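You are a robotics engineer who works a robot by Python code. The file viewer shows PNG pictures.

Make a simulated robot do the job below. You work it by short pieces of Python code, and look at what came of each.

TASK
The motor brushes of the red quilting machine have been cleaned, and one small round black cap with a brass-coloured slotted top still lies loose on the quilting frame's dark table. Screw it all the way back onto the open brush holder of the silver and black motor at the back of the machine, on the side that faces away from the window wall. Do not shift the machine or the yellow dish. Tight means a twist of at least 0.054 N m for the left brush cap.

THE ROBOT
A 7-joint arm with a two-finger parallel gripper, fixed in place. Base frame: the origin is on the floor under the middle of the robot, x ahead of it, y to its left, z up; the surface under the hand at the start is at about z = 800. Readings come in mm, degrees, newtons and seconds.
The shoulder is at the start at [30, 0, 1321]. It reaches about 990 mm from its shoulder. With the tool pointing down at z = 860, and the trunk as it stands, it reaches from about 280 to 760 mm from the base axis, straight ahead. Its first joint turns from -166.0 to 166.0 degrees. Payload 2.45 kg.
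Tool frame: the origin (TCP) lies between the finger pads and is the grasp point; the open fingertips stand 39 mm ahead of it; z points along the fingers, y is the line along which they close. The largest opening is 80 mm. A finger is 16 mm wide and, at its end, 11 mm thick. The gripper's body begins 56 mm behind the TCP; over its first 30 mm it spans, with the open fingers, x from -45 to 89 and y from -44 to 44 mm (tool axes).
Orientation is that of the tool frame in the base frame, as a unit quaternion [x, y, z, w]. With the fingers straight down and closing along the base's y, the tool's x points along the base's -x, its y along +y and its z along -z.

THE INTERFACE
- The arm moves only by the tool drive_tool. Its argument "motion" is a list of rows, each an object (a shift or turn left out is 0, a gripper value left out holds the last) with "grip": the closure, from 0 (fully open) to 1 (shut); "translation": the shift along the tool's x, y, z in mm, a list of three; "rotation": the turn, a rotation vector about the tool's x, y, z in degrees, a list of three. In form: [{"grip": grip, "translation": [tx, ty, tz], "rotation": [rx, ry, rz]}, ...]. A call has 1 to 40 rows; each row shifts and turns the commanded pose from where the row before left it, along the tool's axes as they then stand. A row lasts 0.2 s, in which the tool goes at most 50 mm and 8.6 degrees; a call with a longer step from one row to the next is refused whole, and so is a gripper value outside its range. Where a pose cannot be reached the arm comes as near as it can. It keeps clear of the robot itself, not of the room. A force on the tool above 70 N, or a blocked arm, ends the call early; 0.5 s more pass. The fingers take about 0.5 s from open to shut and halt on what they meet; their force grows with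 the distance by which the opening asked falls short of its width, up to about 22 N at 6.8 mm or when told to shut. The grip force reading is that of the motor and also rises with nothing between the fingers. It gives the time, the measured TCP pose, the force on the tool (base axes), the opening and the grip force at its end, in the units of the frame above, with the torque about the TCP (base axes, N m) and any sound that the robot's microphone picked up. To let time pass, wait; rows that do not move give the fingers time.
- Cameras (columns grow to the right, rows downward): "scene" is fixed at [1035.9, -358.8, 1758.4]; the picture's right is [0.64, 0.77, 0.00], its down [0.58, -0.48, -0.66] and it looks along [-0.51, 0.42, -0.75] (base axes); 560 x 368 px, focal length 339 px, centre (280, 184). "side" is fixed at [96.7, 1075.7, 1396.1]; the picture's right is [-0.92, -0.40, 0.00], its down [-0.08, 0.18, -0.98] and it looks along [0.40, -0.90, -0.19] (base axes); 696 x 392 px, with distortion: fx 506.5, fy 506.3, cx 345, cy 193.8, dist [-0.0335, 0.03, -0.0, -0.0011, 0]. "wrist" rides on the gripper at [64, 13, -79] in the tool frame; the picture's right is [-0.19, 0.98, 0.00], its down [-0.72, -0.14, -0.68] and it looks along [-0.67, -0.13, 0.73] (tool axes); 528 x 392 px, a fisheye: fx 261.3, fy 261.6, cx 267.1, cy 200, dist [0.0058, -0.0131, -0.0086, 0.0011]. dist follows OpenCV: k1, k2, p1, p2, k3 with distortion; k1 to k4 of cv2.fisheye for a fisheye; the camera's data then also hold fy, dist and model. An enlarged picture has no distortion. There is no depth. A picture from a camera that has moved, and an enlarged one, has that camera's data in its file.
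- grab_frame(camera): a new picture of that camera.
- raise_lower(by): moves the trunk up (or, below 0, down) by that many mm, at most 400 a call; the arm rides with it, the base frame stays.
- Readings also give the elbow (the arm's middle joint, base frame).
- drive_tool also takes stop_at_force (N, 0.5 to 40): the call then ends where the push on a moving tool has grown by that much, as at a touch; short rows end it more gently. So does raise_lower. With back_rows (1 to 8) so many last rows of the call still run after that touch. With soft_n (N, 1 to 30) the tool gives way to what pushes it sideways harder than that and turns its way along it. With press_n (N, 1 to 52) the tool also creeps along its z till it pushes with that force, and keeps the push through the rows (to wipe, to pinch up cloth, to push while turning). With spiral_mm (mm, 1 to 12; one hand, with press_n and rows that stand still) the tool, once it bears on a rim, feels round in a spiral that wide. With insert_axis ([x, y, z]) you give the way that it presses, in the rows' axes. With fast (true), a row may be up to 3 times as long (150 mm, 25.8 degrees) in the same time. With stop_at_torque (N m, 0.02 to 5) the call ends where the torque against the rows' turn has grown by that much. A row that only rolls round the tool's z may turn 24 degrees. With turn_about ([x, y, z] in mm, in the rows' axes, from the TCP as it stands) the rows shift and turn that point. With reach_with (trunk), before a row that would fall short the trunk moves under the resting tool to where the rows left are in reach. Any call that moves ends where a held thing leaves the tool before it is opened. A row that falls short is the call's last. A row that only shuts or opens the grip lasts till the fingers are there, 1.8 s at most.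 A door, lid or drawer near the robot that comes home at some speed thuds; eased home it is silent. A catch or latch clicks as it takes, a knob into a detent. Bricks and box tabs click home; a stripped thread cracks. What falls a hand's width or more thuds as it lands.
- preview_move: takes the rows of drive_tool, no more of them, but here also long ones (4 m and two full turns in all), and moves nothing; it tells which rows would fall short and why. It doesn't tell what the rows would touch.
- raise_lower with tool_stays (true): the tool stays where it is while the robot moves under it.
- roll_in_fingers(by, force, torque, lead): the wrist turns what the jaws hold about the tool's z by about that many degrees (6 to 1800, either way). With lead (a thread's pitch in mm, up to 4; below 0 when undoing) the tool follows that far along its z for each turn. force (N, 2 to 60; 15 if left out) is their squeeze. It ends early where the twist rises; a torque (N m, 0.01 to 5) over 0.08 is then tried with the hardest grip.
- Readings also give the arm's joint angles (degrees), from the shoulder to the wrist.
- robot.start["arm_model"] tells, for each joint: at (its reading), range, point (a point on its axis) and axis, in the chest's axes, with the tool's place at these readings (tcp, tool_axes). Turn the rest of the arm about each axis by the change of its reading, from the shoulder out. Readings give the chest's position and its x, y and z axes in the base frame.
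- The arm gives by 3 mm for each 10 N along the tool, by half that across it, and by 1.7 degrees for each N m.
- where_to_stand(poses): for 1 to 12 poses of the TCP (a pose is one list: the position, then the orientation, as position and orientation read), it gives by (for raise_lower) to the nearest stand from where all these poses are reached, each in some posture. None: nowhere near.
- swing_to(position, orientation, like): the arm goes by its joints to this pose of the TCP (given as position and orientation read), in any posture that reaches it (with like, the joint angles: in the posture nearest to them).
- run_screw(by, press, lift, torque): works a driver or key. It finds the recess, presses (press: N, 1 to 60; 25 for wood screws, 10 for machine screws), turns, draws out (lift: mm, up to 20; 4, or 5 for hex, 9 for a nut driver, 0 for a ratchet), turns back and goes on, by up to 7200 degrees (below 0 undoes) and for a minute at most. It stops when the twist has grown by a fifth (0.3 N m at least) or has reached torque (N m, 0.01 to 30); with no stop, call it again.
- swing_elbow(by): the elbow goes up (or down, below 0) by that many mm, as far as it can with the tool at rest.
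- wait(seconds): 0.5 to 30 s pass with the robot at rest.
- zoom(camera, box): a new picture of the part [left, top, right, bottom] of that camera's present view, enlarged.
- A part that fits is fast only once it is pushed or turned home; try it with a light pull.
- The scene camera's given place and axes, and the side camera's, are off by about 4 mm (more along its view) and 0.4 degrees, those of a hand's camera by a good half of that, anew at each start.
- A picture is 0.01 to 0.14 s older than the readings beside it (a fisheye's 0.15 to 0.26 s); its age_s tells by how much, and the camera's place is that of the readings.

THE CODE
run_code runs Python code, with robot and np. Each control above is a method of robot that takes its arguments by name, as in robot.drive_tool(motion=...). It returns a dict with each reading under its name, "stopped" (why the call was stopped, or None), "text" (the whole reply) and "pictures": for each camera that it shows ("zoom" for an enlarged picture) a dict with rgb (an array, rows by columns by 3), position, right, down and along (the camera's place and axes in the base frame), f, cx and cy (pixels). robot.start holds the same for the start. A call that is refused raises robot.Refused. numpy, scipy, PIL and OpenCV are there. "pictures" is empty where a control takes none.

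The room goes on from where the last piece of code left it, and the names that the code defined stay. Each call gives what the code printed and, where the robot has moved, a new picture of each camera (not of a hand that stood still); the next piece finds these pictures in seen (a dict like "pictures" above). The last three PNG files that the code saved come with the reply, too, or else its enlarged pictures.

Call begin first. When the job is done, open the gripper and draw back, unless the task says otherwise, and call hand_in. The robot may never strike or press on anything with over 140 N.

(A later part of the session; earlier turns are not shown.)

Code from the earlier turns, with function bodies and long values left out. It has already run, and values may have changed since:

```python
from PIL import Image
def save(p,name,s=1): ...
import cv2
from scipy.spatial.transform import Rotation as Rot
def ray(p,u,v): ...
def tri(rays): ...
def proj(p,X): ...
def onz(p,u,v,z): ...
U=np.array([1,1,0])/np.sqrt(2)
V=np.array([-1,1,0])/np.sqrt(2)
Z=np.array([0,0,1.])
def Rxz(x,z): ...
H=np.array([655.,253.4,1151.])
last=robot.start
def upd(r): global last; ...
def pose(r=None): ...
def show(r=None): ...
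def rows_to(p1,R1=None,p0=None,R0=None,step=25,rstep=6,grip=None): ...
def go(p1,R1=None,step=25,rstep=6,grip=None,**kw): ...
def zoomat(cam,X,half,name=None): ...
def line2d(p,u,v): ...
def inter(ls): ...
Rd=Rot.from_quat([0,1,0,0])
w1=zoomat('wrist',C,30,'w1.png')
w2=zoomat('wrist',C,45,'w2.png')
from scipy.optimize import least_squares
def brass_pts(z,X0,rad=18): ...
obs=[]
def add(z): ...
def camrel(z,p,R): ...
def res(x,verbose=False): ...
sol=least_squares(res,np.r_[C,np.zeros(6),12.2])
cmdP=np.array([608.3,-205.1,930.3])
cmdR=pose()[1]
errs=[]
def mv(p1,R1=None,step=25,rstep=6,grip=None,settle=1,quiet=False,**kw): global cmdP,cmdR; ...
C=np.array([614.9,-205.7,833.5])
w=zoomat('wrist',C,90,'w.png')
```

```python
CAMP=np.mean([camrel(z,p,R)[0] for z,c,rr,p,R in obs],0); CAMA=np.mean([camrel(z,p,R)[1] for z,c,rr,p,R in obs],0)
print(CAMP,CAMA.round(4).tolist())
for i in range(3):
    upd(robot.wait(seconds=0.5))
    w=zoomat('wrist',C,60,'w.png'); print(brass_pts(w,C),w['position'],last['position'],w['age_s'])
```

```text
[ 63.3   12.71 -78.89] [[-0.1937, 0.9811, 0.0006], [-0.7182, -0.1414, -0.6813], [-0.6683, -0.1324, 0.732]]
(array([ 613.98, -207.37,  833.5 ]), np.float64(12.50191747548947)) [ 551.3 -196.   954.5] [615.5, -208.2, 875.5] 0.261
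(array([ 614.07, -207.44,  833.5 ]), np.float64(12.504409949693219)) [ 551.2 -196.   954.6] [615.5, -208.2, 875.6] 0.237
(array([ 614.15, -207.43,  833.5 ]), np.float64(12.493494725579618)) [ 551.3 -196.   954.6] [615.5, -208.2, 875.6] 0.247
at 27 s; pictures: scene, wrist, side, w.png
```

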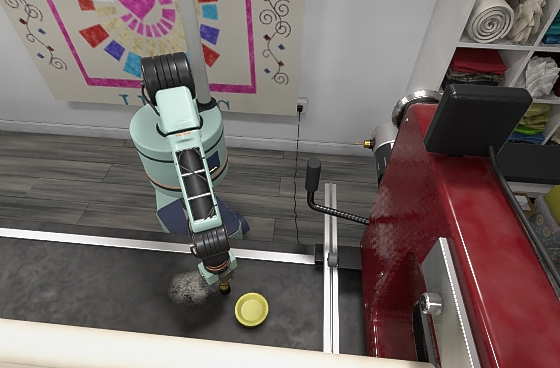

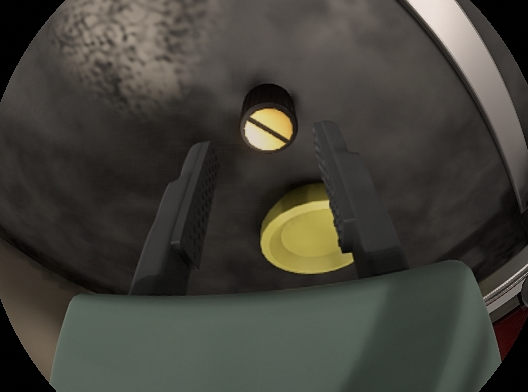

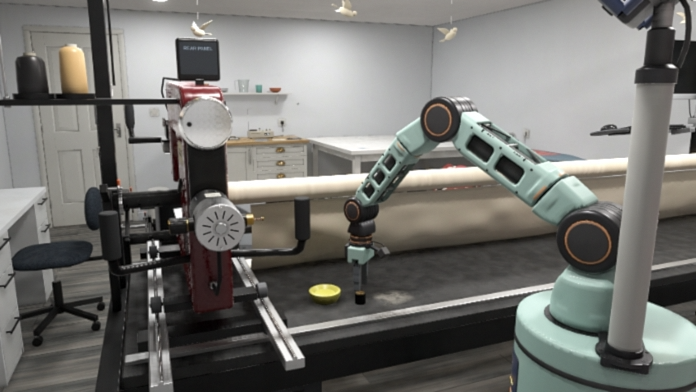

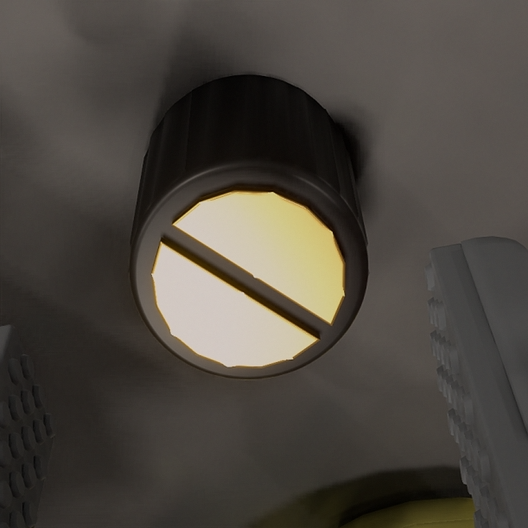

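```python
mv([614.6,-204.8,850],Rd,step=10,stop_at_force=5)
mv([614.6,-204.8,836],Rd,step=5,stop_at_force=4)
upd(robot.wait(seconds=0.6))
w=zoomat('wrist',C,90,'w.png'); print(brass_pts(w,C),w['position'])
s=zoomat('side',C+[0,0,0],58,'s.png')
show()
```

```text
err [-1.1  -2.4   1.6   0.    0.    0.11] F [0.3, -1.5, 1.0] q [19.1, 55.0, -0.5, 86.5, 0.8, 38.5, -20.3]
err [-0.8  -0.7  -0.7   0.    0.    0.11] F [0.4, -0.4, 0.2] q [19.0, 56.6, -0.5, 86.0, 0.8, 37.4, -20.2]
(array([ 612.  , -207.48,  833.5 ]), np.float64(12.51356662079079)) [ 549.1 -193.9  915.3]
t 30.5 pos [ 613.8 -205.5  835.2] uvz [ 288.71 -579.33  835.2 ] x [-1.0, -0.002, -0.0] z [0.0, 0.0, -1.0]
  F [0.8, -0.1, -1.0] M [-0.01, -0.02, 0.0] w 45.8 ff 0.0 stop None
  q [19.0, 56.6, -0.5, 86.0, 0.8, 37.3, -20.2] elbow [370.8, -116.3, 1313.4] trunk [-150.0, 390.0]
at 30 s; pictures: scene, wrist, side, w.png, s.png
```

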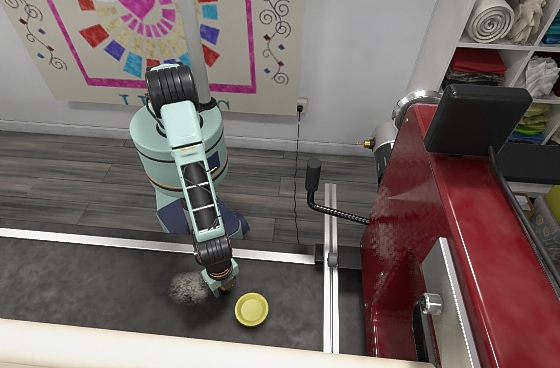

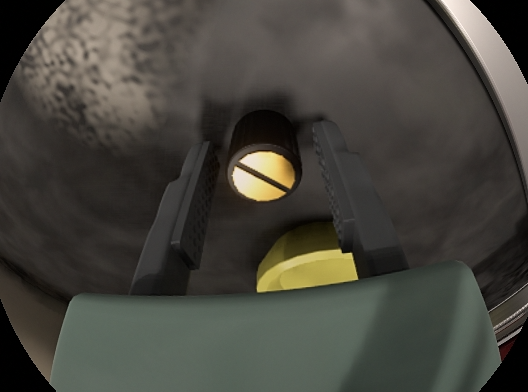

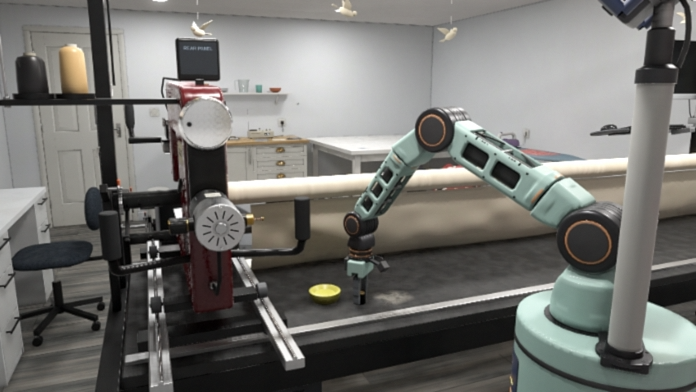

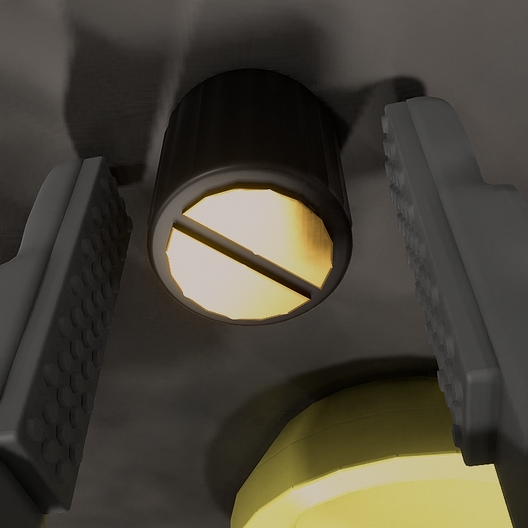

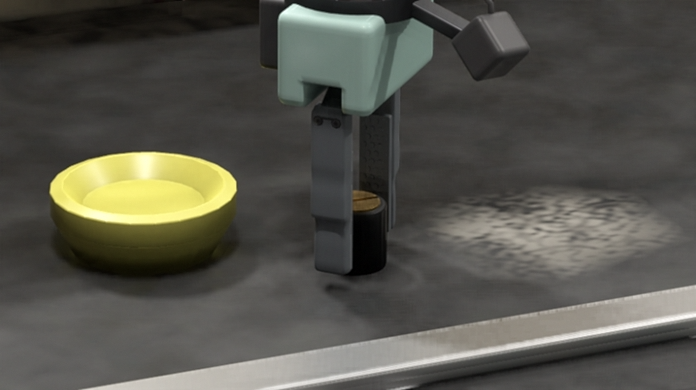

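```python
r=upd(robot.drive_tool(motion=[{'grip':0.5},{'grip':0.56},{'grip':0.62},{'grip':0.7},{'grip':1.0},{}])); print(r['text'])
upd(robot.wait(seconds=0.5))
w=zoomat('wrist',C,90,'w.png'); print(brass_pts(w,C),w['position'])
mv(cmdP+[0,0,40],step=8)
upd(robot.wait(seconds=0.6))
p,R=pose()
wcap=zoomat('wrist',p+R.apply([0,0,10]),90,'w2.png'); print(brass_pts(wcap,C+[0,0,40]),wcap['position'])
s=zoomat('side',p+[0,0,-10],58,'s.png')
show()
```

```text
time_s: 32.7
position: [613.6, -205.7, 835.3]
orientation: [-0.002, 1.0, -0.002, 0.002]
wrist_force: [-1.2, -0.4, 1.7]
mean force: [-0.03, 0.09, 0.28]
moment: [0.01, -0.03, 0.0]
gripper_width: 30.7
finger_force: 21.4
joint angles: [18.9, 56.5, -0.7, 86.3, 0.7, 36.9, -20.1]
elbow: [372.0, -119.6, 1316.0]
joints allow a turn about the tool's z of: [230.0, -190.0]
trunk travel left (down, up): [-150.0, 390.0]
chest position: [0.2, 0.6, 1123.5]
chest axes: [[1.0, 0.0, -0.0003], [0.0, 1.0, 0.0], [0.0003, 0.0, 1.0]]
(array([ 612.7 , -207.63,  833.5 ]), np.float64(12.494828358780113)) [ 549.  -193.7  914.7]
err [-1.7  -0.8   1.2  -0.23 -0.23  0.23] F [0.5, -0.1, 0.2] q [18.3, 51.9, -1.5, 87.6, 1.6, 40.2, -20.8]
(array([ 616.43, -205.64,  873.5 ]), np.float64(14.829124295790509)) [ 548.3 -193.3  955.3]
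t 35.4 pos [ 613.2 -205.6  877.2] uvz [ 288.22 -578.98  877.2 ] x [-1.0, -0.004, -0.004] z [0.004, -0.004, -1.0]
  F [-0.2, -0.8, -0.4] M [-0.01, 0.0, -0.01] w 30.7 ff 20.5 stop None
  q [18.3, 51.9, -1.5, 87.6, 1.7, 40.2, -20.8] elbow [354.5, -106.8, 1342.2] trunk [-150.0, 390.0]
at 35 s; pictures: scene, wrist, side, w.png, w2.png, s.png
```

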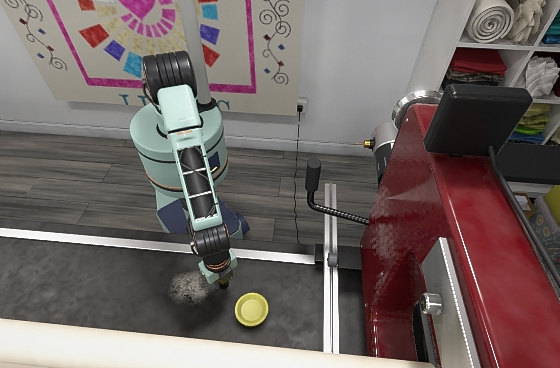

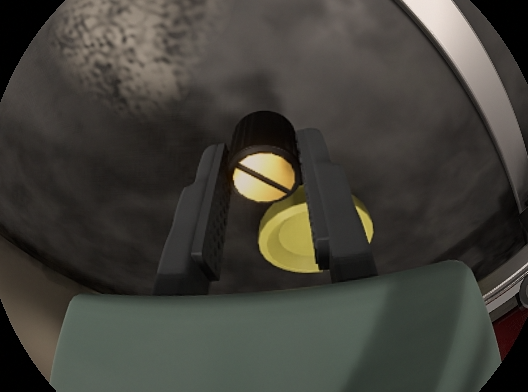

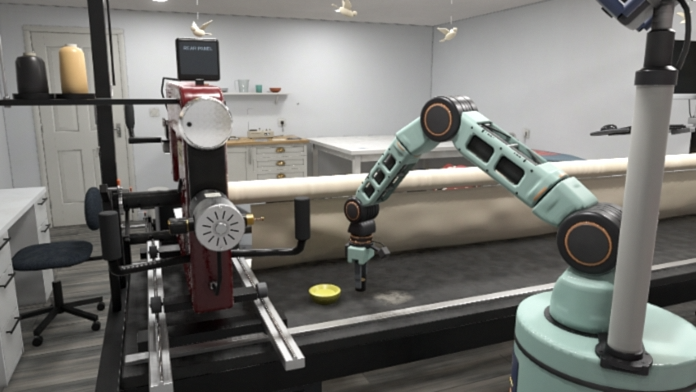

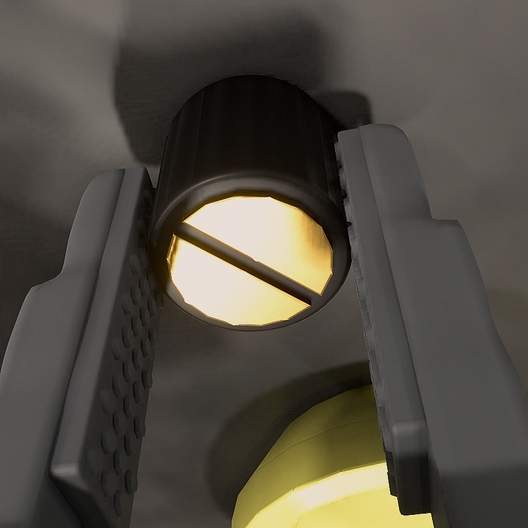

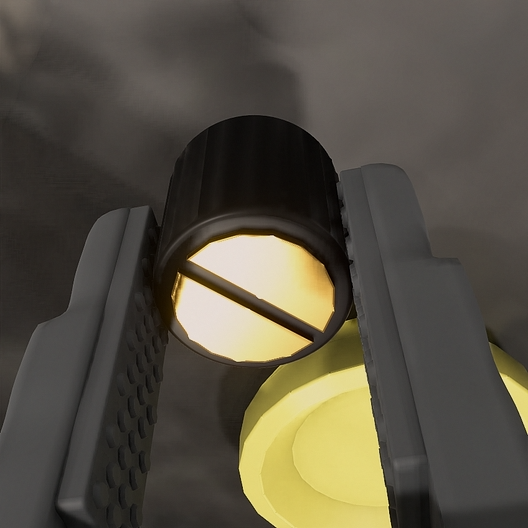

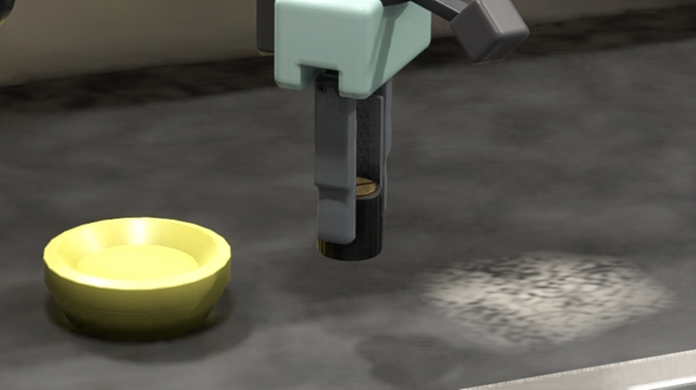

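```python
AM=robot.start['arm_model']
def fk(q,chest=None,allpts=False):
    chest=np.array(last['chest position']) if chest is None else np.array(chest)
    Rr=Rot.identity();t=np.zeros(3);pts=[]
    for i in range(7):
        a=np.array(AM['axis'][i]);pt=np.array(AM['point'][i])
        pts.append(Rr.apply(pt)+t+chest)
        Ri=Rot.from_rotvec(a/np.linalg.norm(a)*np.radians(q[i]-AM['at'][i]))
        t=t+Rr.apply(pt-Ri.apply(pt));Rr=Rr*Ri
    p=Rr.apply(AM['tcp'])+t+chest
    R=Rr*Rot.from_matrix(np.array(AM['tool_axes']).T)
    return (p,R,np.array(pts)) if allpts else (p,R)
print(fk(last['joint angles'])[0],last['position'])
def ik(p,R,q0,chest=None):
    lo,hi=np.array(AM['range']).T
    def f(q):
        a,b=fk(q,chest); return np.r_[a-p,np.degrees((b*R.inv()).as_rotvec())*5,(q-q0)*0.01,q[2]*0.02]
    s=least_squares(f,np.clip(q0,lo+1,hi-1),bounds=(lo,hi)); return s.x,np.linalg.norm(s.fun[:6])
for zc in [1123,1220,1321]:
  for q0 in [[-10,25,0,110,50,-60,0],[-10,25,0,110,-50,-60,0],[-10,25,0,110,120,60,0],[-10,25,0,110,-120,60,0]]:
    q,e=ik(H-50*U,Rxz(V,U),np.array(q0,float),[0,1,zc]); print(zc,q,round(e,2),fk(q,[0,1,zc],True)[2][3])
mv([560,-160,1100],step=25); show()
```

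```text
[ 613.52 -205.14  877.2 ] [613.2, -205.6, 877.2]
1123 [ -4.05  29.51   6.24 121.18 -39.91 -64.68 105.92] 0.01 [ 262.61   21.83 1457.01]
1123 [ -3.25  29.56   7.19 121.18 -39.97 -64.41 105.56] 0.0 [ 263.05   19.23 1456.86]
1123 [-12.67  29.43  -4.01 121.19 140.75  67.58 -70.27] 0.0 [ 258.09   49.55 1457.25]
1123 [ -60.45  114.85 -112.24  121.19 -164.     96.36   30.98] 0.03 [246.13 308.69 966.62]
1220 [ -3.67  42.17   6.66 120.38 -38.14 -73.24  97.22] 0.0 [ 330.     24.86 1494.67]
1220 [ -1.49  42.37   9.24 120.38 -38.54 -72.26  95.92] 0.0 [ 331.44   15.2  1493.76]
1220 [-13.4   42.07  -4.85 120.39 143.87  77.47 -77.03] 0.0 [ 323.12   67.5  1495.1 ]
1220 [ -67.11  107.61  -90.97  120.39 -164.     96.77    9.69] 0.02 [ 216.52  342.04 1098.37]
1321 [ -4.06  56.2    6.01 115.67 -38.04 -80.39  91.15] 0.0 [ 387.29   30.55 1514.37]
1321 [  0.12  56.72  10.83 115.67 -39.58 -78.03  88.15] 0.0 [ 389.96    7.65 1511.53]
1321 [-13.89  56.16  -5.27 115.68 145.95  85.56 -81.73] 0.0 [ 378.73   83.64 1514.62]
1321 [ -65.42  100.72  -72.16  115.67 -164.     98.48  -11.11] 0.01 [ 228.7   345.77 1234.11]
err [-1.5  -3.2  -1.8  -0.23 -0.23  0.23] F [-0.5, 0.8, -0.5] q [15.5, 25.8, -2.0, 96.3, 0.9, 57.5, -17.9]
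t 37.9 pos [ 558.5 -163.2 1098.2] uvz [ 279.52 -510.32 1098.2 ] x [-1.0, -0.004, -0.004] z [0.004, -0.004, -1.0]
  F [-0.5, 0.8, -0.5] M [-0.02, -0.03, -0.01] w 30.7 ff 21.2 stop None
  q [15.5, 25.8, -2.0, 96.3, 0.9, 57.5, -17.9] elbow [235.0, -59.2, 1467.0] trunk [-150.0, 390.0]
at 38 s; pictures: scene, wrist, side
```

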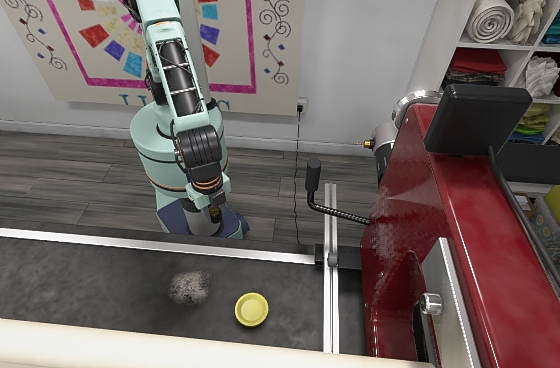

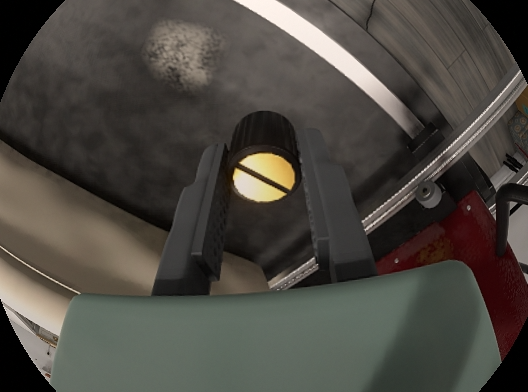

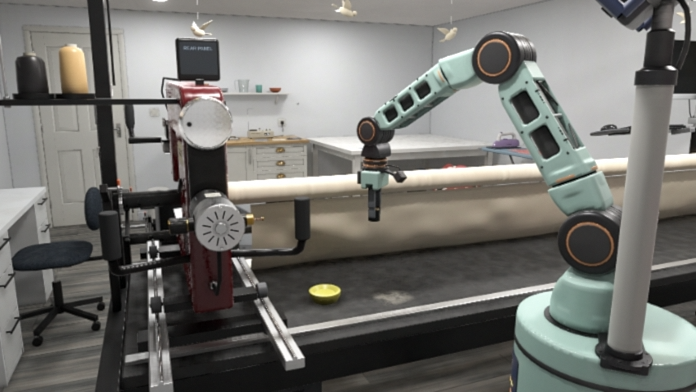

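```python
upd(robot.raise_lower(by=80)); cmdP=cmdP+[0,0,80]; show()
Rw=Rxz(V,U)
P1=H-130*U+V*30+Z*130
q0=np.array(last['joint angles'])
q1,e=ik(P1,Rw,np.array([-10,20,0,120,140,67,-70.]));print(P1,q1,e)
path=[]
for s in np.linspace(0,1,31):
    p,R,pts=fk(q0+(q1-q0)*s,allpts=True); path.append((p,R))
    if round(s*30)%3==0: print(round(s,2),p,'tip',p+R.apply([0,0,35]),'cam',p+R.apply([89,13,-79]),'wrist',pts[5])
def rows_path(path,p0,R0):
    rows=[]
    for p,R in path:
        rows+=rows_to(p,R,p0,R0,step=30,rstep=8); p0,R0=p,R
    return rows
path[-1]=(P1,Rw)
rows=rows_path(path[1:],cmdP,cmdR); print(len(rows))
print(robot.preview_move(motion=rows[:40])['text'])
```

```text
t 39.4 pos [ 558.5 -161.3 1177. ] uvz [ 280.86 -508.98 1177.  ] x [-1.0, -0.004, -0.004] z [0.004, -0.004, -1.0]
  F [0.1, 0.4, 0.0] M [-0.02, -0.01, 0.0] w 30.7 ff 21.1 stop None
  q [15.2, 26.0, -2.3, 96.4, 1.1, 57.3, -18.1] elbow [235.9, -58.0, 1548.0] trunk [-230.0, 310.0]
[ 541.86  182.69 1281.  ] [ -6.72  15.12  -0.59 134.1  136.88  66.58 -69.39] 0.00029798852020531725
0.0 [ 558.14 -162.21 1177.57] tip [ 558.33 -162.32 1142.57] cam [ 468.67 -149.34 1256.05] wrist [ 557.04 -161.6  1381.26]
0.1 [ 551.1   -95.17 1170.23] tip [ 551.52  -88.03 1135.97] cam [ 461.13  -98.68 1249.12] wrist [ 548.68 -136.75 1369.63]
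0.2 [ 544.58  -31.71 1171.41] tip [ 545.63  -17.82 1139.3 ] cam [ 453.26  -49.95 1246.65] wrist [ 538.44 -112.58 1358.27]
0.3 [ 539.22   26.09 1179.82] tip [ 541.42   45.9  1151.05] cam [ 445.56   -3.98 1248.05] wrist [ 526.37  -89.26 1347.22]
0.4 [ 535.54   76.52 1193.72] tip [ 539.49  101.16 1169.18] cam [ 438.49   38.48 1252.58] wrist [ 512.53  -66.92 1336.51]
0.5 [ 533.83  118.29 1211.11] tip [ 540.15  146.47 1191.34] cam [ 432.45   76.8  1259.41] wrist [ 497.02  -45.72 1326.17]
0.6 [ 534.05  150.57 1229.86] tip [ 543.35  180.87 1215.02] cam [ 427.78  110.41 1267.59] wrist [ 479.91  -25.79 1316.23]
0.7 [ 535.85  172.95 1247.89] tip [ 548.65  203.91 1237.77] cam [ 424.62  138.85 1276.12] wrist [ 461.32   -7.27 1306.71]
0.8 [ 538.48  185.45 1263.34] tip [ 555.16  215.65 1257.43] cam [ 422.97  161.74 1284.01] wrist [ 441.35    9.72 1297.64]
0.9 [ 540.91  188.47 1274.71] tip [ 561.66  216.55 1272.24] cam [ 422.61  178.78 1290.26] wrist [ 420.13   25.07 1289.05]
1.0 [ 541.86  182.69 1281.  ] tip [ 566.61  207.44 1281.  ] cam [ 423.07  189.76 1294.  ] wrist [ 397.8    38.68 1280.96]
30
every row is in reach
at 39 s; pictures: scene, wrist, side
```

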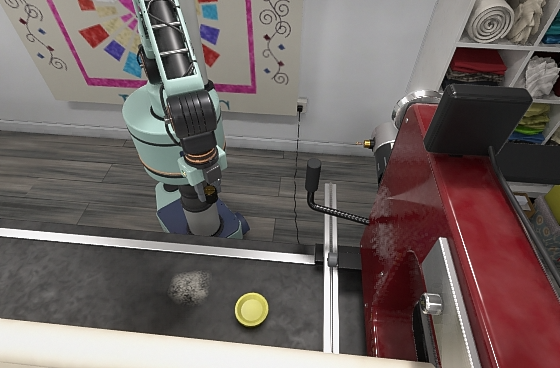

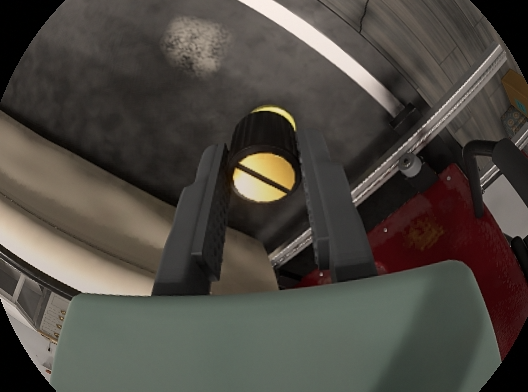

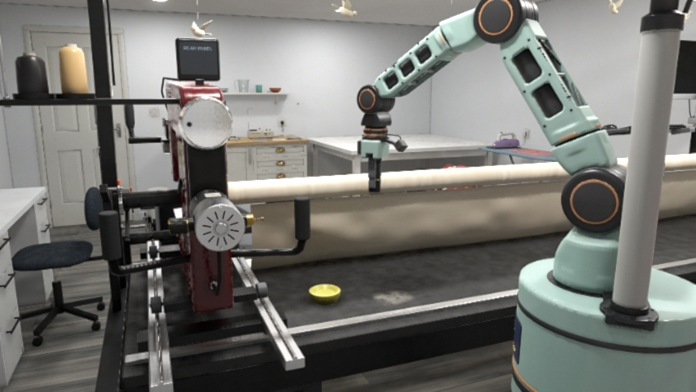

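```python
r=upd(robot.drive_tool(motion=rows+[{}])); print(r['text'])
if not r['stopped']: cmdP,cmdR=P1.copy(),Rw
upd(robot.wait(seconds=0.6)); show(); print(pose()[0]-cmdP)
hobs=[]
def look(name=None,X=None,half=45):
    X=H if X is None else X
    z=zoomat('wrist',X,half,name); z['pose']=pose(); z['cmd']=(cmdP.copy(),cmdR); hobs.append(z); return z
look('h0.png');
```

```text
time_s: 45.8
position: [538.7, 182.1, 1279.9]
orientation: [0.266, 0.653, 0.654, 0.273]
wrist_force: [0.1, -0.1, -0.4]
moment: [0.0, 0.01, 0.02]
gripper_width: 30.7
finger_force: 21.3
joint angles: [24.0, 17.7, 33.2, 134.7, 136.9, 61.0, -77.8]
elbow: [179.3, -44.5, 1580.1]
joints allow a turn about the tool's z of: [310.0, -100.0]
trunk travel left (down, up): [-230.0, 310.0]
chest position: [0.7, -1.1, 1200.4]
chest axes: [[1.0, 0.0, -0.0004], [0.0, 1.0, 0.0], [0.0004, 0.0, 1.0]]
t 46.4 pos [ 538.6  182.2 1280. ] uvz [ 509.68 -252.01 1280.  ] x [-0.709, 0.705, -0.009] z [0.705, 0.709, 0.005]
  F [1.1, 1.1, 0.5] M [0.02, 0.0, -0.01] w 30.7 ff 20.9 stop None
  q [24.0, 17.7, 33.1, 134.7, 136.9, 61.1, -77.8] elbow [179.3, -44.5, 1580.1] trunk [-230.0, 310.0]
[-3.26 -0.49 -1.  ]
at 46 s; pictures: scene, wrist, side, h0.png
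```

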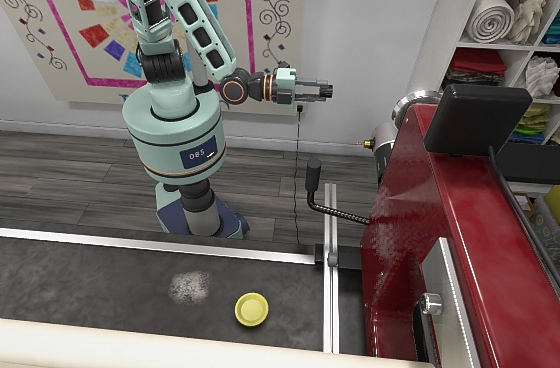

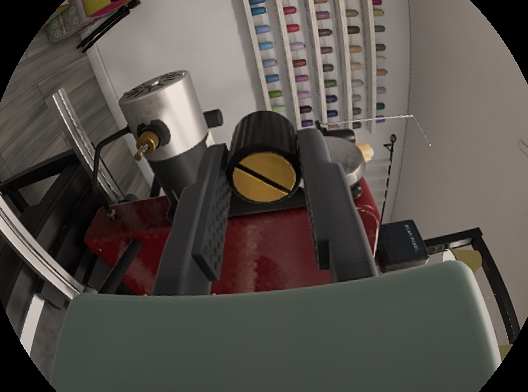

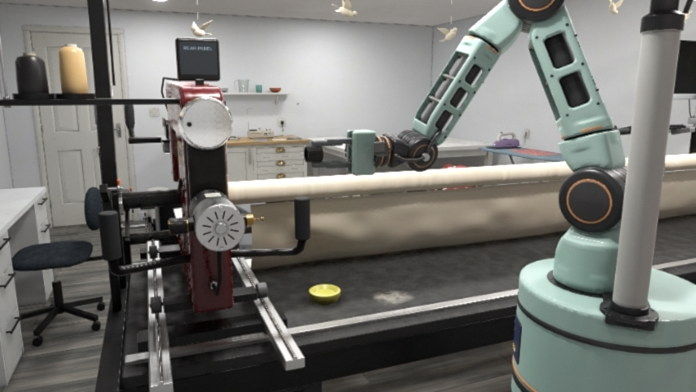

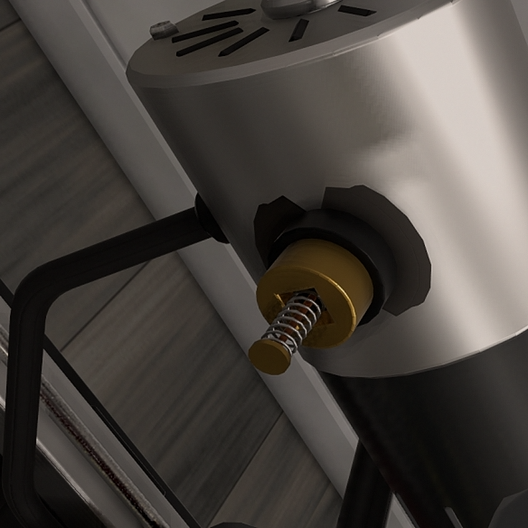

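```python
def resync(n=4):
    global cmdP,cmdR
    e=np.mean(errs[-n:],0); cmdP=cmdP+e[:3]; cmdR=Rot.from_rotvec(np.radians(e[3:]))*cmdR; errs.clear(); print('resync',e)
errs.clear()
for i,(du,dv,dz) in enumerate([(-95,30,60),(-95,40,0),(-95,30,-50)]):
    mv(H+du*U+dv*V+dz*Z,Rw,step=20,stop_at_force=8)
    upd(robot.wait(seconds=0.6))
    look(f'h{i+1}.png',half=44)
resync(3); show()
```

```text
err [-4.41 -2.14 -1.2  -0.07 -0.59 -0.  ] F [0.6, 0.4, -0.3] q [18.7, 31.1, 31.7, 131.5, 141.0, 64.1, -89.9]
err [-3.04 -0.91 -1.    0.04 -0.54  0.1 ] F [-0.3, -0.7, -0.1] q [15.9, 40.4, 29.7, 131.7, 141.9, 69.6, -98.1]
err [-3.71  1.26 -1.8   0.04 -0.54  0.1 ] F [0.0, 0.9, 0.3] q [14.6, 48.2, 26.6, 129.1, 139.3, 73.1, -101.4]
resync [-3.72 -0.6  -1.33  0.   -0.56  0.07]
t 57.7 pos [ 563.   208.6 1099.2] uvz [ 545.6 -250.6 1099.2] x [-0.708, 0.706, -0.006] z [0.706, 0.708, 0.007]
  F [-0.1, -0.1, -0.1] M [-0.02, -0.02, 0.01] w 30.7 ff 20.8 stop None
  q [14.6, 48.2, 26.6, 129.1, 139.3, 73.1, -101.4] elbow [348.2, -67.7, 1444.3] trunk [-230.0, 310.0]
at 58 s; pictures: scene, wrist, side, h1.png, h2.png, h3.png
```

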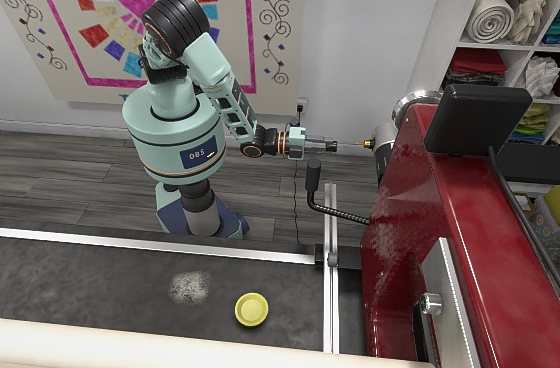

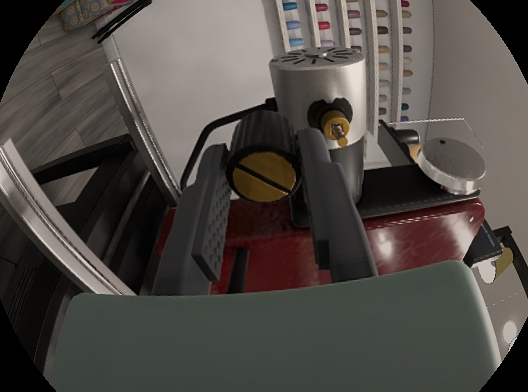

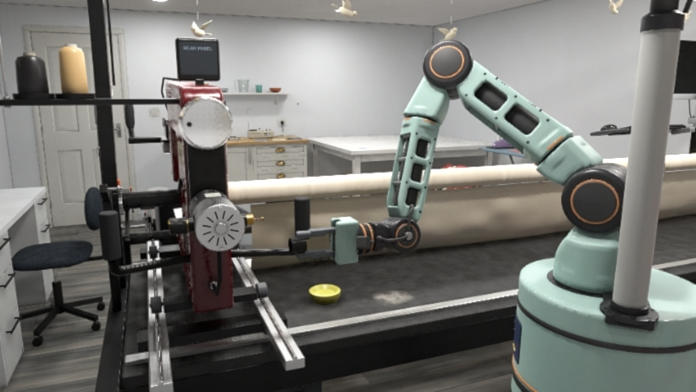

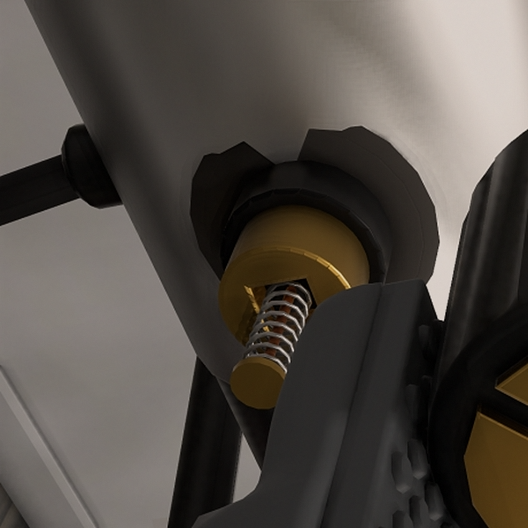

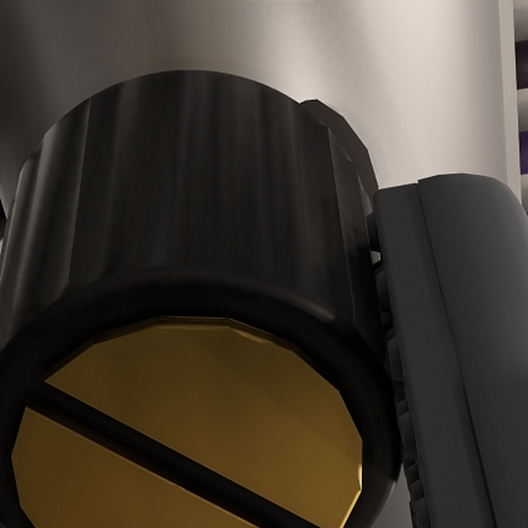

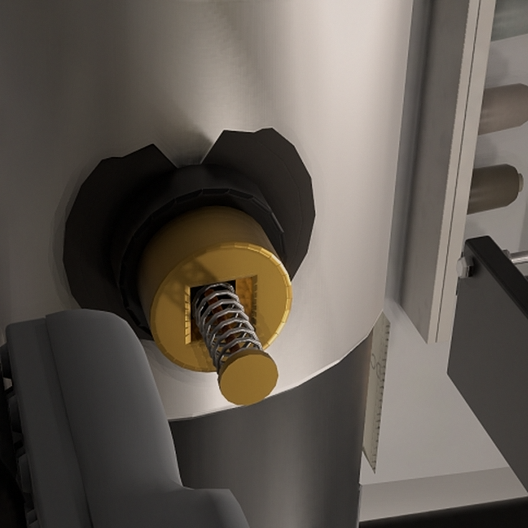

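```python
def roll(a,R=None): return (Rw if R is None else R)*Rot.from_euler('z',a,degrees=True)
mv(H-95*U+V*5,Rw,step=20,stop_at_force=8)
for i,a in enumerate([0,55,-55]):
    mv(H-85*U,roll(a),step=20,rstep=8)
    upd(robot.wait(seconds=0.6))
    look(f'h{i+4}.png',half=44); show()
```

```text
err [ 0.01  0.04  0.2  -0.12  0.14 -0.  ] F [-0.9, -0.1, 0.5] q [18.1, 40.7, 28.2, 127.5, 137.1, 66.5, -93.1]
err [ 2.2  -1.6  -0.8  -0.12  0.14  0.21] F [-0.2, -0.6, -0.6] q [17.5, 41.4, 28.1, 125.5, 137.0, 65.5, -92.4]
t 62.1 pos [ 597.7  193.1 1150.3] uvz [ 559.18 -286.1  1150.3 ] x [-0.708, 0.706, 0.002] z [0.706, 0.708, -0.002]
  F [0.3, 0.0, -0.2] M [-0.01, -0.02, -0.01] w 30.7 ff 21.0 stop None
  q [17.5, 41.4, 28.1, 125.5, 137.1, 65.4, -92.4] elbow [313.7, -68.1, 1482.0] trunk [-230.0, 310.0]
err [ 2.7  -0.6   1.2   0.22  0.12  0.14] F [-0.3, -0.4, 0.2] q [29.1, 47.3, 42.3, 125.5, 136.5, 58.6, -46.1]
t 64.7 pos [ 597.6  192.6 1152.1] uvz [ 558.76 -286.38 1152.1 ] x [-0.407, 0.404, 0.819] z [0.707, 0.707, 0.002]
  F [-0.7, -0.6, -0.3] M [0.04, 0.02, 0.01] w 30.7 ff 21.1 stop None
  q [29.1, 47.3, 42.3, 125.5, 136.5, 58.7, -46.1] elbow [320.5, -129.7, 1450.9] trunk [-230.0, 310.0]
err [ 2.5  -0.5   1.2   0.12  0.21  0.12] F [0.2, -0.4, -0.3] q [6.3, 38.6, 14.9, 125.6, 138.3, 71.3, -140.8]
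t 68.7 pos [ 597.3  192.9 1152.1] uvz [ 558.76 -285.95 1152.1 ] x [-0.41, 0.406, -0.817] z [0.706, 0.709, -0.001]
  F [0.5, -0.1, -0.2] M [0.01, -0.02, 0.03] w 30.7 ff 21.6 stop None
  q [6.3, 38.6, 14.9, 125.6, 138.3, 71.3, -140.8] elbow [308.0, -23.5, 1495.2] trunk [-230.0, 310.0]
at 69 s; pictures: scene, wrist, side, h4.png, h5.png, h6.png
```

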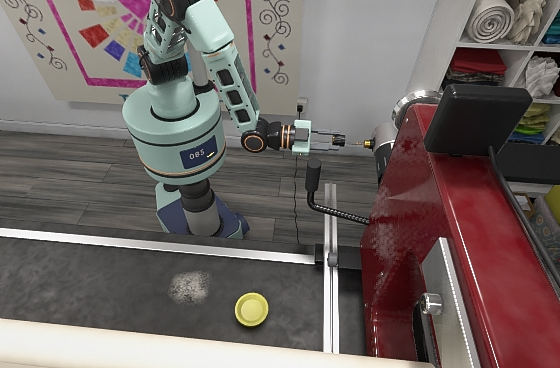

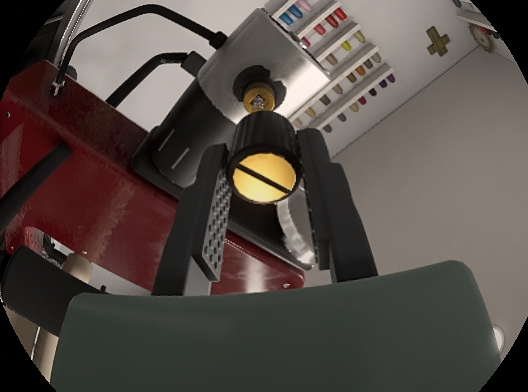

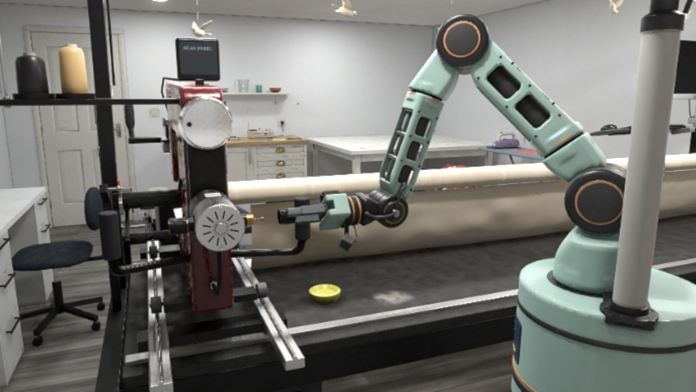

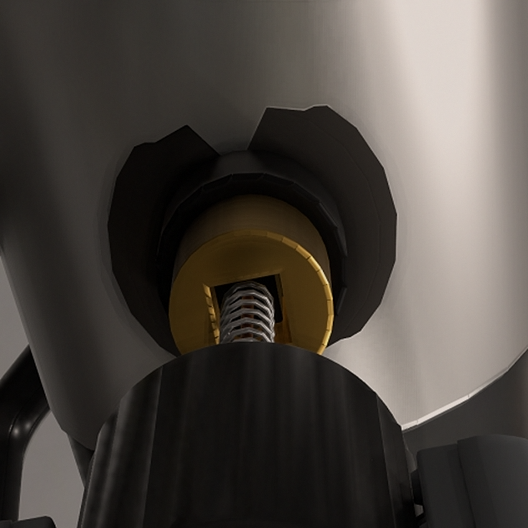

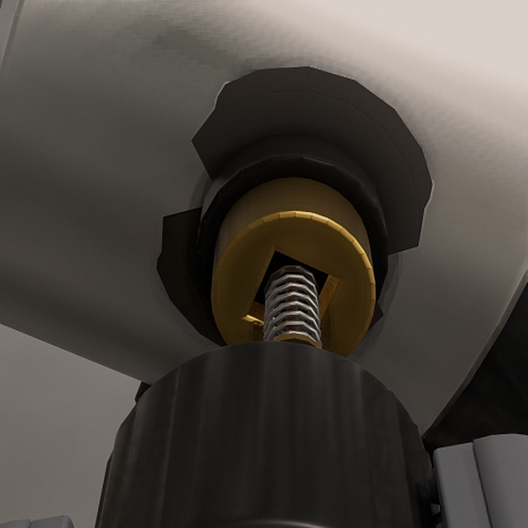

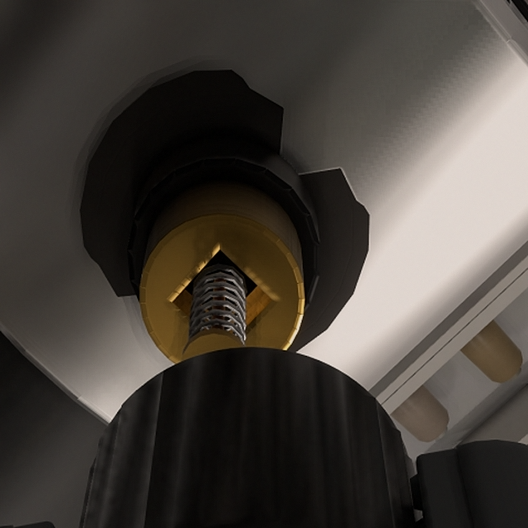

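```python
allv=[(z,p,R) for z,c,rr,p,R in obs]+[(z,)+z['pose'] for z in hobs]
CAMP=np.mean([camrel(*a)[0] for a in allv],0); CAMA=np.mean([camrel(*a)[1] for a in allv],0)
CAMR=Rot.from_matrix(CAMA.T); print(CAMP)
for z in hobs:
    p,R=z['pose']; Rc=Rot.from_matrix(np.array([z['right'],z['down'],z['along']]).T)*CAMR.inv()
    z['pc']=z['position']-Rc.apply(CAMP); z['Rc']=Rc
    print(z['pc']-p, z['cmd'][0]-p, np.degrees((Rc*R.inv()).as_rotvec()), np.degrees((z['cmd'][1]*R.inv()).as_rotvec()))
def camof(z,p,R,dp=np.zeros(3),dr=np.zeros(3)):
    M=(R*Rot.from_rotvec(np.radians(dr))*CAMR).as_matrix()
    return dict(position=p+R.apply(CAMP+dp),right=M[:,0],down=M[:,1],along=M[:,2],f=z['f'],cx=z['cx'],cy=z['cy'])
face={0:(306.5,306.5),3:(221.7,307.5),4:(251,310),5:(294,290.5),6:(223,294)}
tips={0:(269,357),1:(256,384),3:(248,379)}
wid={3:143,4:164,5:164,6:164}
def circ(c,ax,r,n=72):
    ax=ax/np.linalg.norm(ax);a=np.cross(ax,[0.1,0.3,1]);a/=np.linalg.norm(a);b=np.cross(ax,a);t=np.linspace(0,2*np.pi,n)
    return c+r*(np.cos(t)[:,None]*a+np.sin(t)[:,None]*b)
def vpose(z,e):
    p=(z['pose'][0]+z['pc'])/2+e[:3]
    R=Rot.from_rotvec(np.radians(e[3:]))*Rot.concatenate([z['pose'][1],z['Rc']]).mean()
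    return p,R
def res2(x):
    Hc,T,r,dp,dr=x[:3],x[3:6],x[6],x[7:10],x[10:13];E=x[13:].reshape(-1,6);out=[]
    for i,z in enumerate(hobs[:7]):
        cam=camof(z,*vpose(z,E[i]),dp,dr)
        uv=proj(cam,circ(Hc,U,r))
        if i in face: out+=list(((uv.max(0)+uv.min(0))/2-face[i])/1.2)
        if i in wid: out.append((np.ptp(uv[:,0])-wid[i])/1.0)
        if i in tips: out+=list((proj(cam,T)[0]-tips[i])/1.2)
    return np.r_[out,(dp-[-0.6,0.4,0])/[0.9,0.6,1.5],(dr-[-0.2,-0.1,0])/0.17,(E/[.6,.6,.6,.1,.1,.1]).ravel()]
s2=least_squares(res2,np.r_[H,H-20*U,10.5,np.zeros(6),np.zeros(42)]); x=s2.x
print('H',x[:3],'T',x[3:6],'r',x[6],'dp',x[7:10],'dr',x[10:13],'cost',s2.cost); print(x[13:].reshape(-1,6))
print(np.sqrt(np.diag(np.linalg.inv(s2.jac.T@s2.jac)))[:13])
d=x[:3]-x[3:6];print(np.linalg.norm(d),d/np.linalg.norm(d))
Hc=x[:3].copy();DP=x[7:10].copy();DR=x[10:13].copy();RH=x[6]
print('uvz',Hc@U,Hc@V,Hc[2])
```

```text
[ 63.5   12.65 -79.55]
[ 0.26 -0.22 -0.63] [3.26 0.49 1.  ] [ 0.13 -0.03 -0.05] [ 0.14  0.56 -0.18]
[ 0.07 -0.74  0.49] [4.61 1.94 1.4 ] [-0.09 -0.11  0.02] [-0.04  0.54 -0.1 ]
[0.08 0.39 0.1 ] [3.14 0.81 0.9 ] [-0.07 -0.11 -0.02] [-0.04  0.54 -0.1 ]
[-0.75 -0.54 -0.05] [ 3.61 -1.16  1.8 ] [-0.05  0.03 -0.04] [-0.04  0.54 -0.1 ]
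[-1.51  0.59  0.37] [-2.8  0.2  0.7] [-0.12  0.02 -0.01] [ 0.01 -0.18 -0.1 ]
[-1.33 -0.89 -0.68] [-2.7  0.7 -1.1] [0.12 0.1  0.09] [-0.1   0.07 -0.03]
[-0.84 -0.23 -0.44] [-2.4  0.4 -1.1] [0.01 0.01 0.  ] [-0.12 -0.21 -0.12]
H [ 661.05  251.36 1150.05] T [ 646.55  237.08 1149.33] r 10.472806021831156 dp [-1.21  0.59  0.01] dr [-0.24 -0.15 -0.02] cost 4.921945805926785
[[ 0.03  0.    0.07  0.   -0.01 -0.  ]
 [ 0.14  0.15  0.43  0.01 -0.02  0.  ]
 [-0.    0.   -0.    0.    0.   -0.  ]
 [ 0.43 -0.19 -0.03 -0.    0.02 -0.02]
 [-0.05  0.12  0.73  0.02 -0.02  0.01]
 [-0.44  0.06 -0.68 -0.02  0.02  0.01]
 [-0.1  -0.15 -0.52 -0.01  0.02 -0.  ]]
[1.42 1.35 0.48 1.4  1.3  0.5  0.08 0.61 0.47 1.5  0.14 0.15 0.14]
20.3600078825171 [0.71 0.7  0.04]
uvz 645.1687935189717 -289.6963961592359 1150.047235240153
at 69 s; pictures: none, as the robot has not moved
```

```python
from PIL import ImageDraw
resync(3)
mv(Hc-68*U,Rw,step=10,rstep=8); upd(robot.wait(seconds=0.6)); show()
def overlay(z,cam,curves,name,s=2,gain=0.7):
    im=Image.fromarray((255*(z['rgb']/255.)**gain).astype(np.uint8)); im=im.resize((im.width*s,im.height*s),Image.LANCZOS); d=ImageDraw.Draw(im)
    for P,col in curves:
        for u,v in (proj(cam,P)+0.5)*s: d.ellipse([u-1,v-1,u+1,v+1],fill=col)
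    im.save(name)
p,R=pose()
zc=zoomat('wrist',p+R.apply([0,0,25]),72); cam=camof(zc,p,R,DP,DR); zz=R.apply([0,0,1])
overlay(zc,cam,[(circ(p+R.apply([0,0,2]),zz,12.4),'red'),(circ(p+R.apply([0,0,4]),zz,16),'cyan'),(circ(p+R.apply([0,0,35]),zz,16),'cyan'),(circ(Hc,U,RH),'lime'),(circ(Hc+14*U,U,RH),'lime')],'o1.png')
s=zoomat('side',Hc-25*U,58,'s.png'); sc=zoomat('scene',Hc-25*U,46,'sc.png')
```

```text
resync [ 2.47 -0.9   0.53  0.07  0.16  0.16]
err [-0.37  0.33 -0.45  0.04 -0.11  0.03] F [-0.5, -0.1, 0.1] q [16.2, 42.9, 28.5, 122.4, 138.0, 64.1, -92.5]
t 71.1 pos [ 612.5  203.6 1149.6] uvz [ 577.07 -289.14 1149.6 ] x [-0.707, 0.707, -0.001] z [0.707, 0.707, 0.002]
  F [0.4, 1.0, -0.6] M [-0.01, 0.02, 0.01] w 30.7 ff 20.7 stop None
  q [16.2, 42.9, 28.5, 122.4, 138.0, 64.1, -92.5] elbow [323.2, -66.1, 1475.8] trunk [-230.0, 310.0]
at 71 s; pictures: scene, wrist, side, o1.png, s.png, sc.png
```

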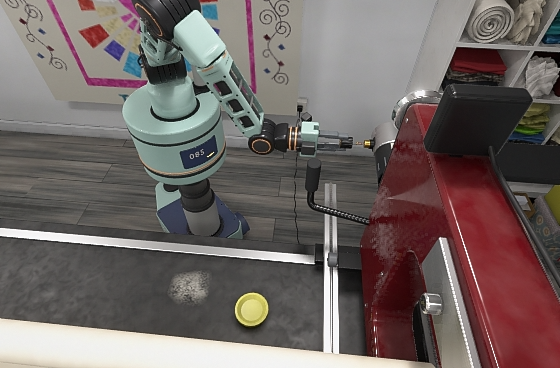

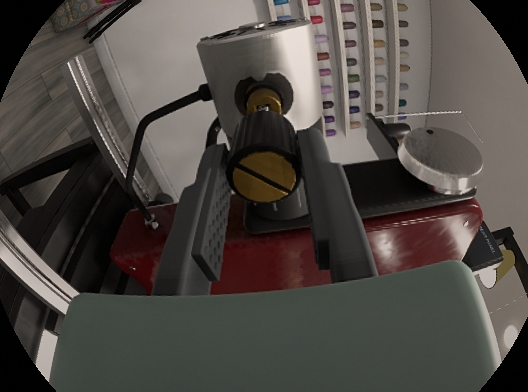

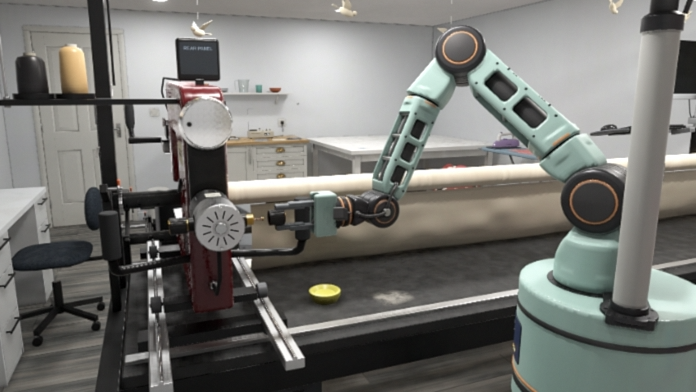

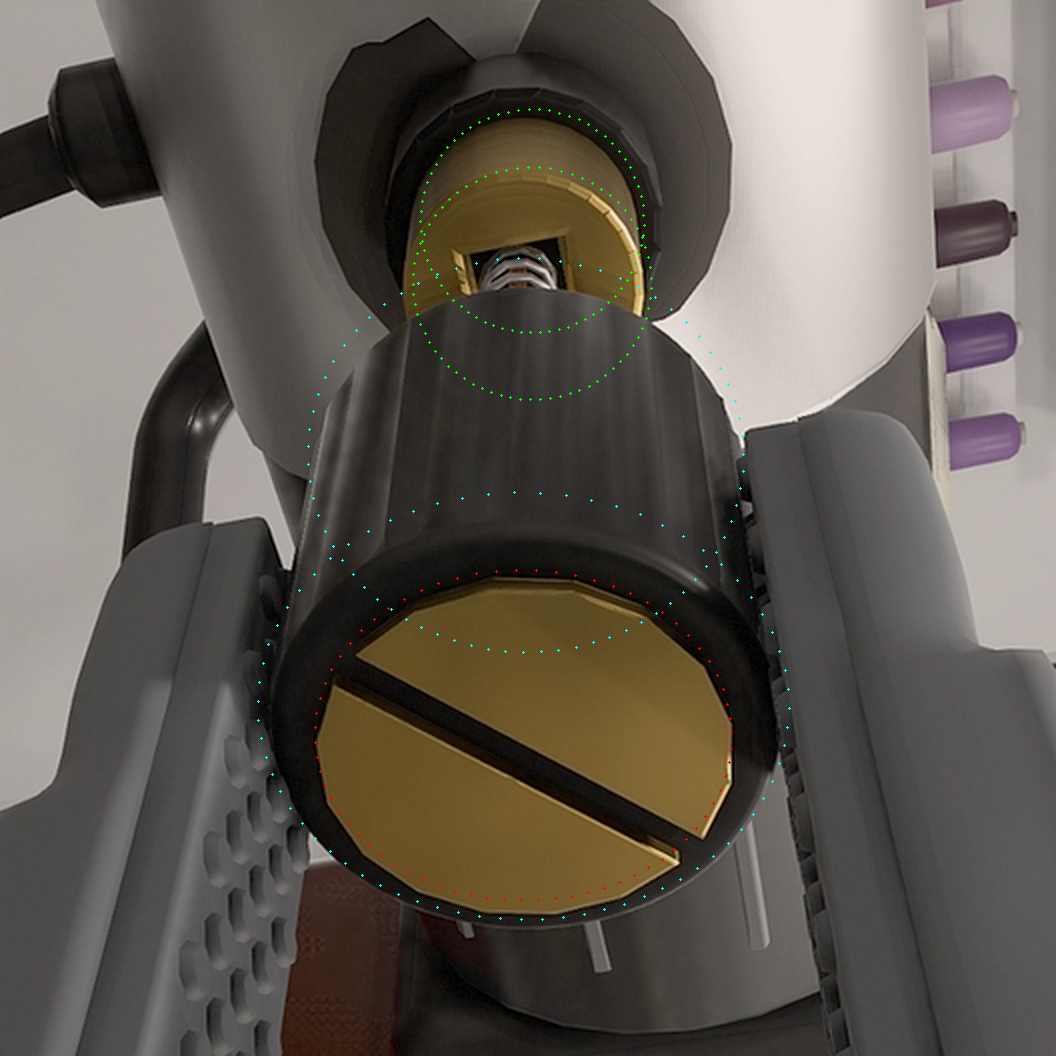

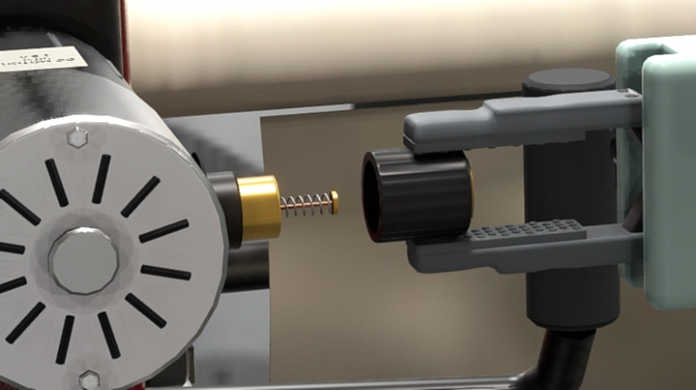

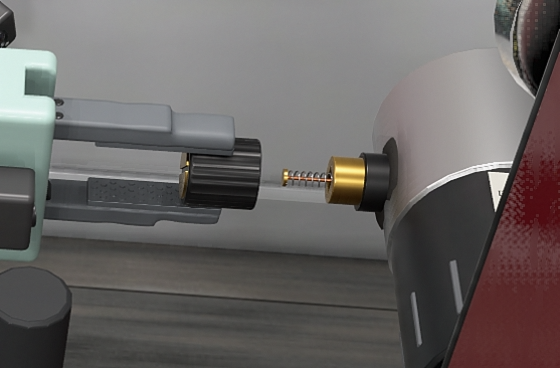

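```python
s=zoomat('side',Hc-25*U,30); sc=zoomat('scene',Hc-25*U,26)
def big(z,name,s=2,gain=0.7):
    im=Image.fromarray((255*(z['rgb']/255.)**gain).astype(np.uint8)); im.resize((im.width*s,im.height*s),Image.LANCZOS).save(name)
p,R=pose(); zz=R.apply([0,0,1])
# shift each fixed camera so the model holder lands on the seen one
offs={}
offs['side']=None
big(s,'s.png'); big(sc,'sc.png')
for z in (s,sc): print(2*proj(z,[Hc,Hc+13*U,Hc-20*U,p+33*zz,p+2*zz]))
```

```text
[[ 416.19  421.77]
 [ 267.16  434.94]
 [ 642.84  401.74]
 [ 813.46  392.5 ]
 [1155.09  362.82]]
[[781.81 382.94]
 [887.92 389.51]
 [618.92 372.86]
 [495.52 364.51]
 [244.57 349.41]]
at 71 s; pictures: s.png, sc.png
```

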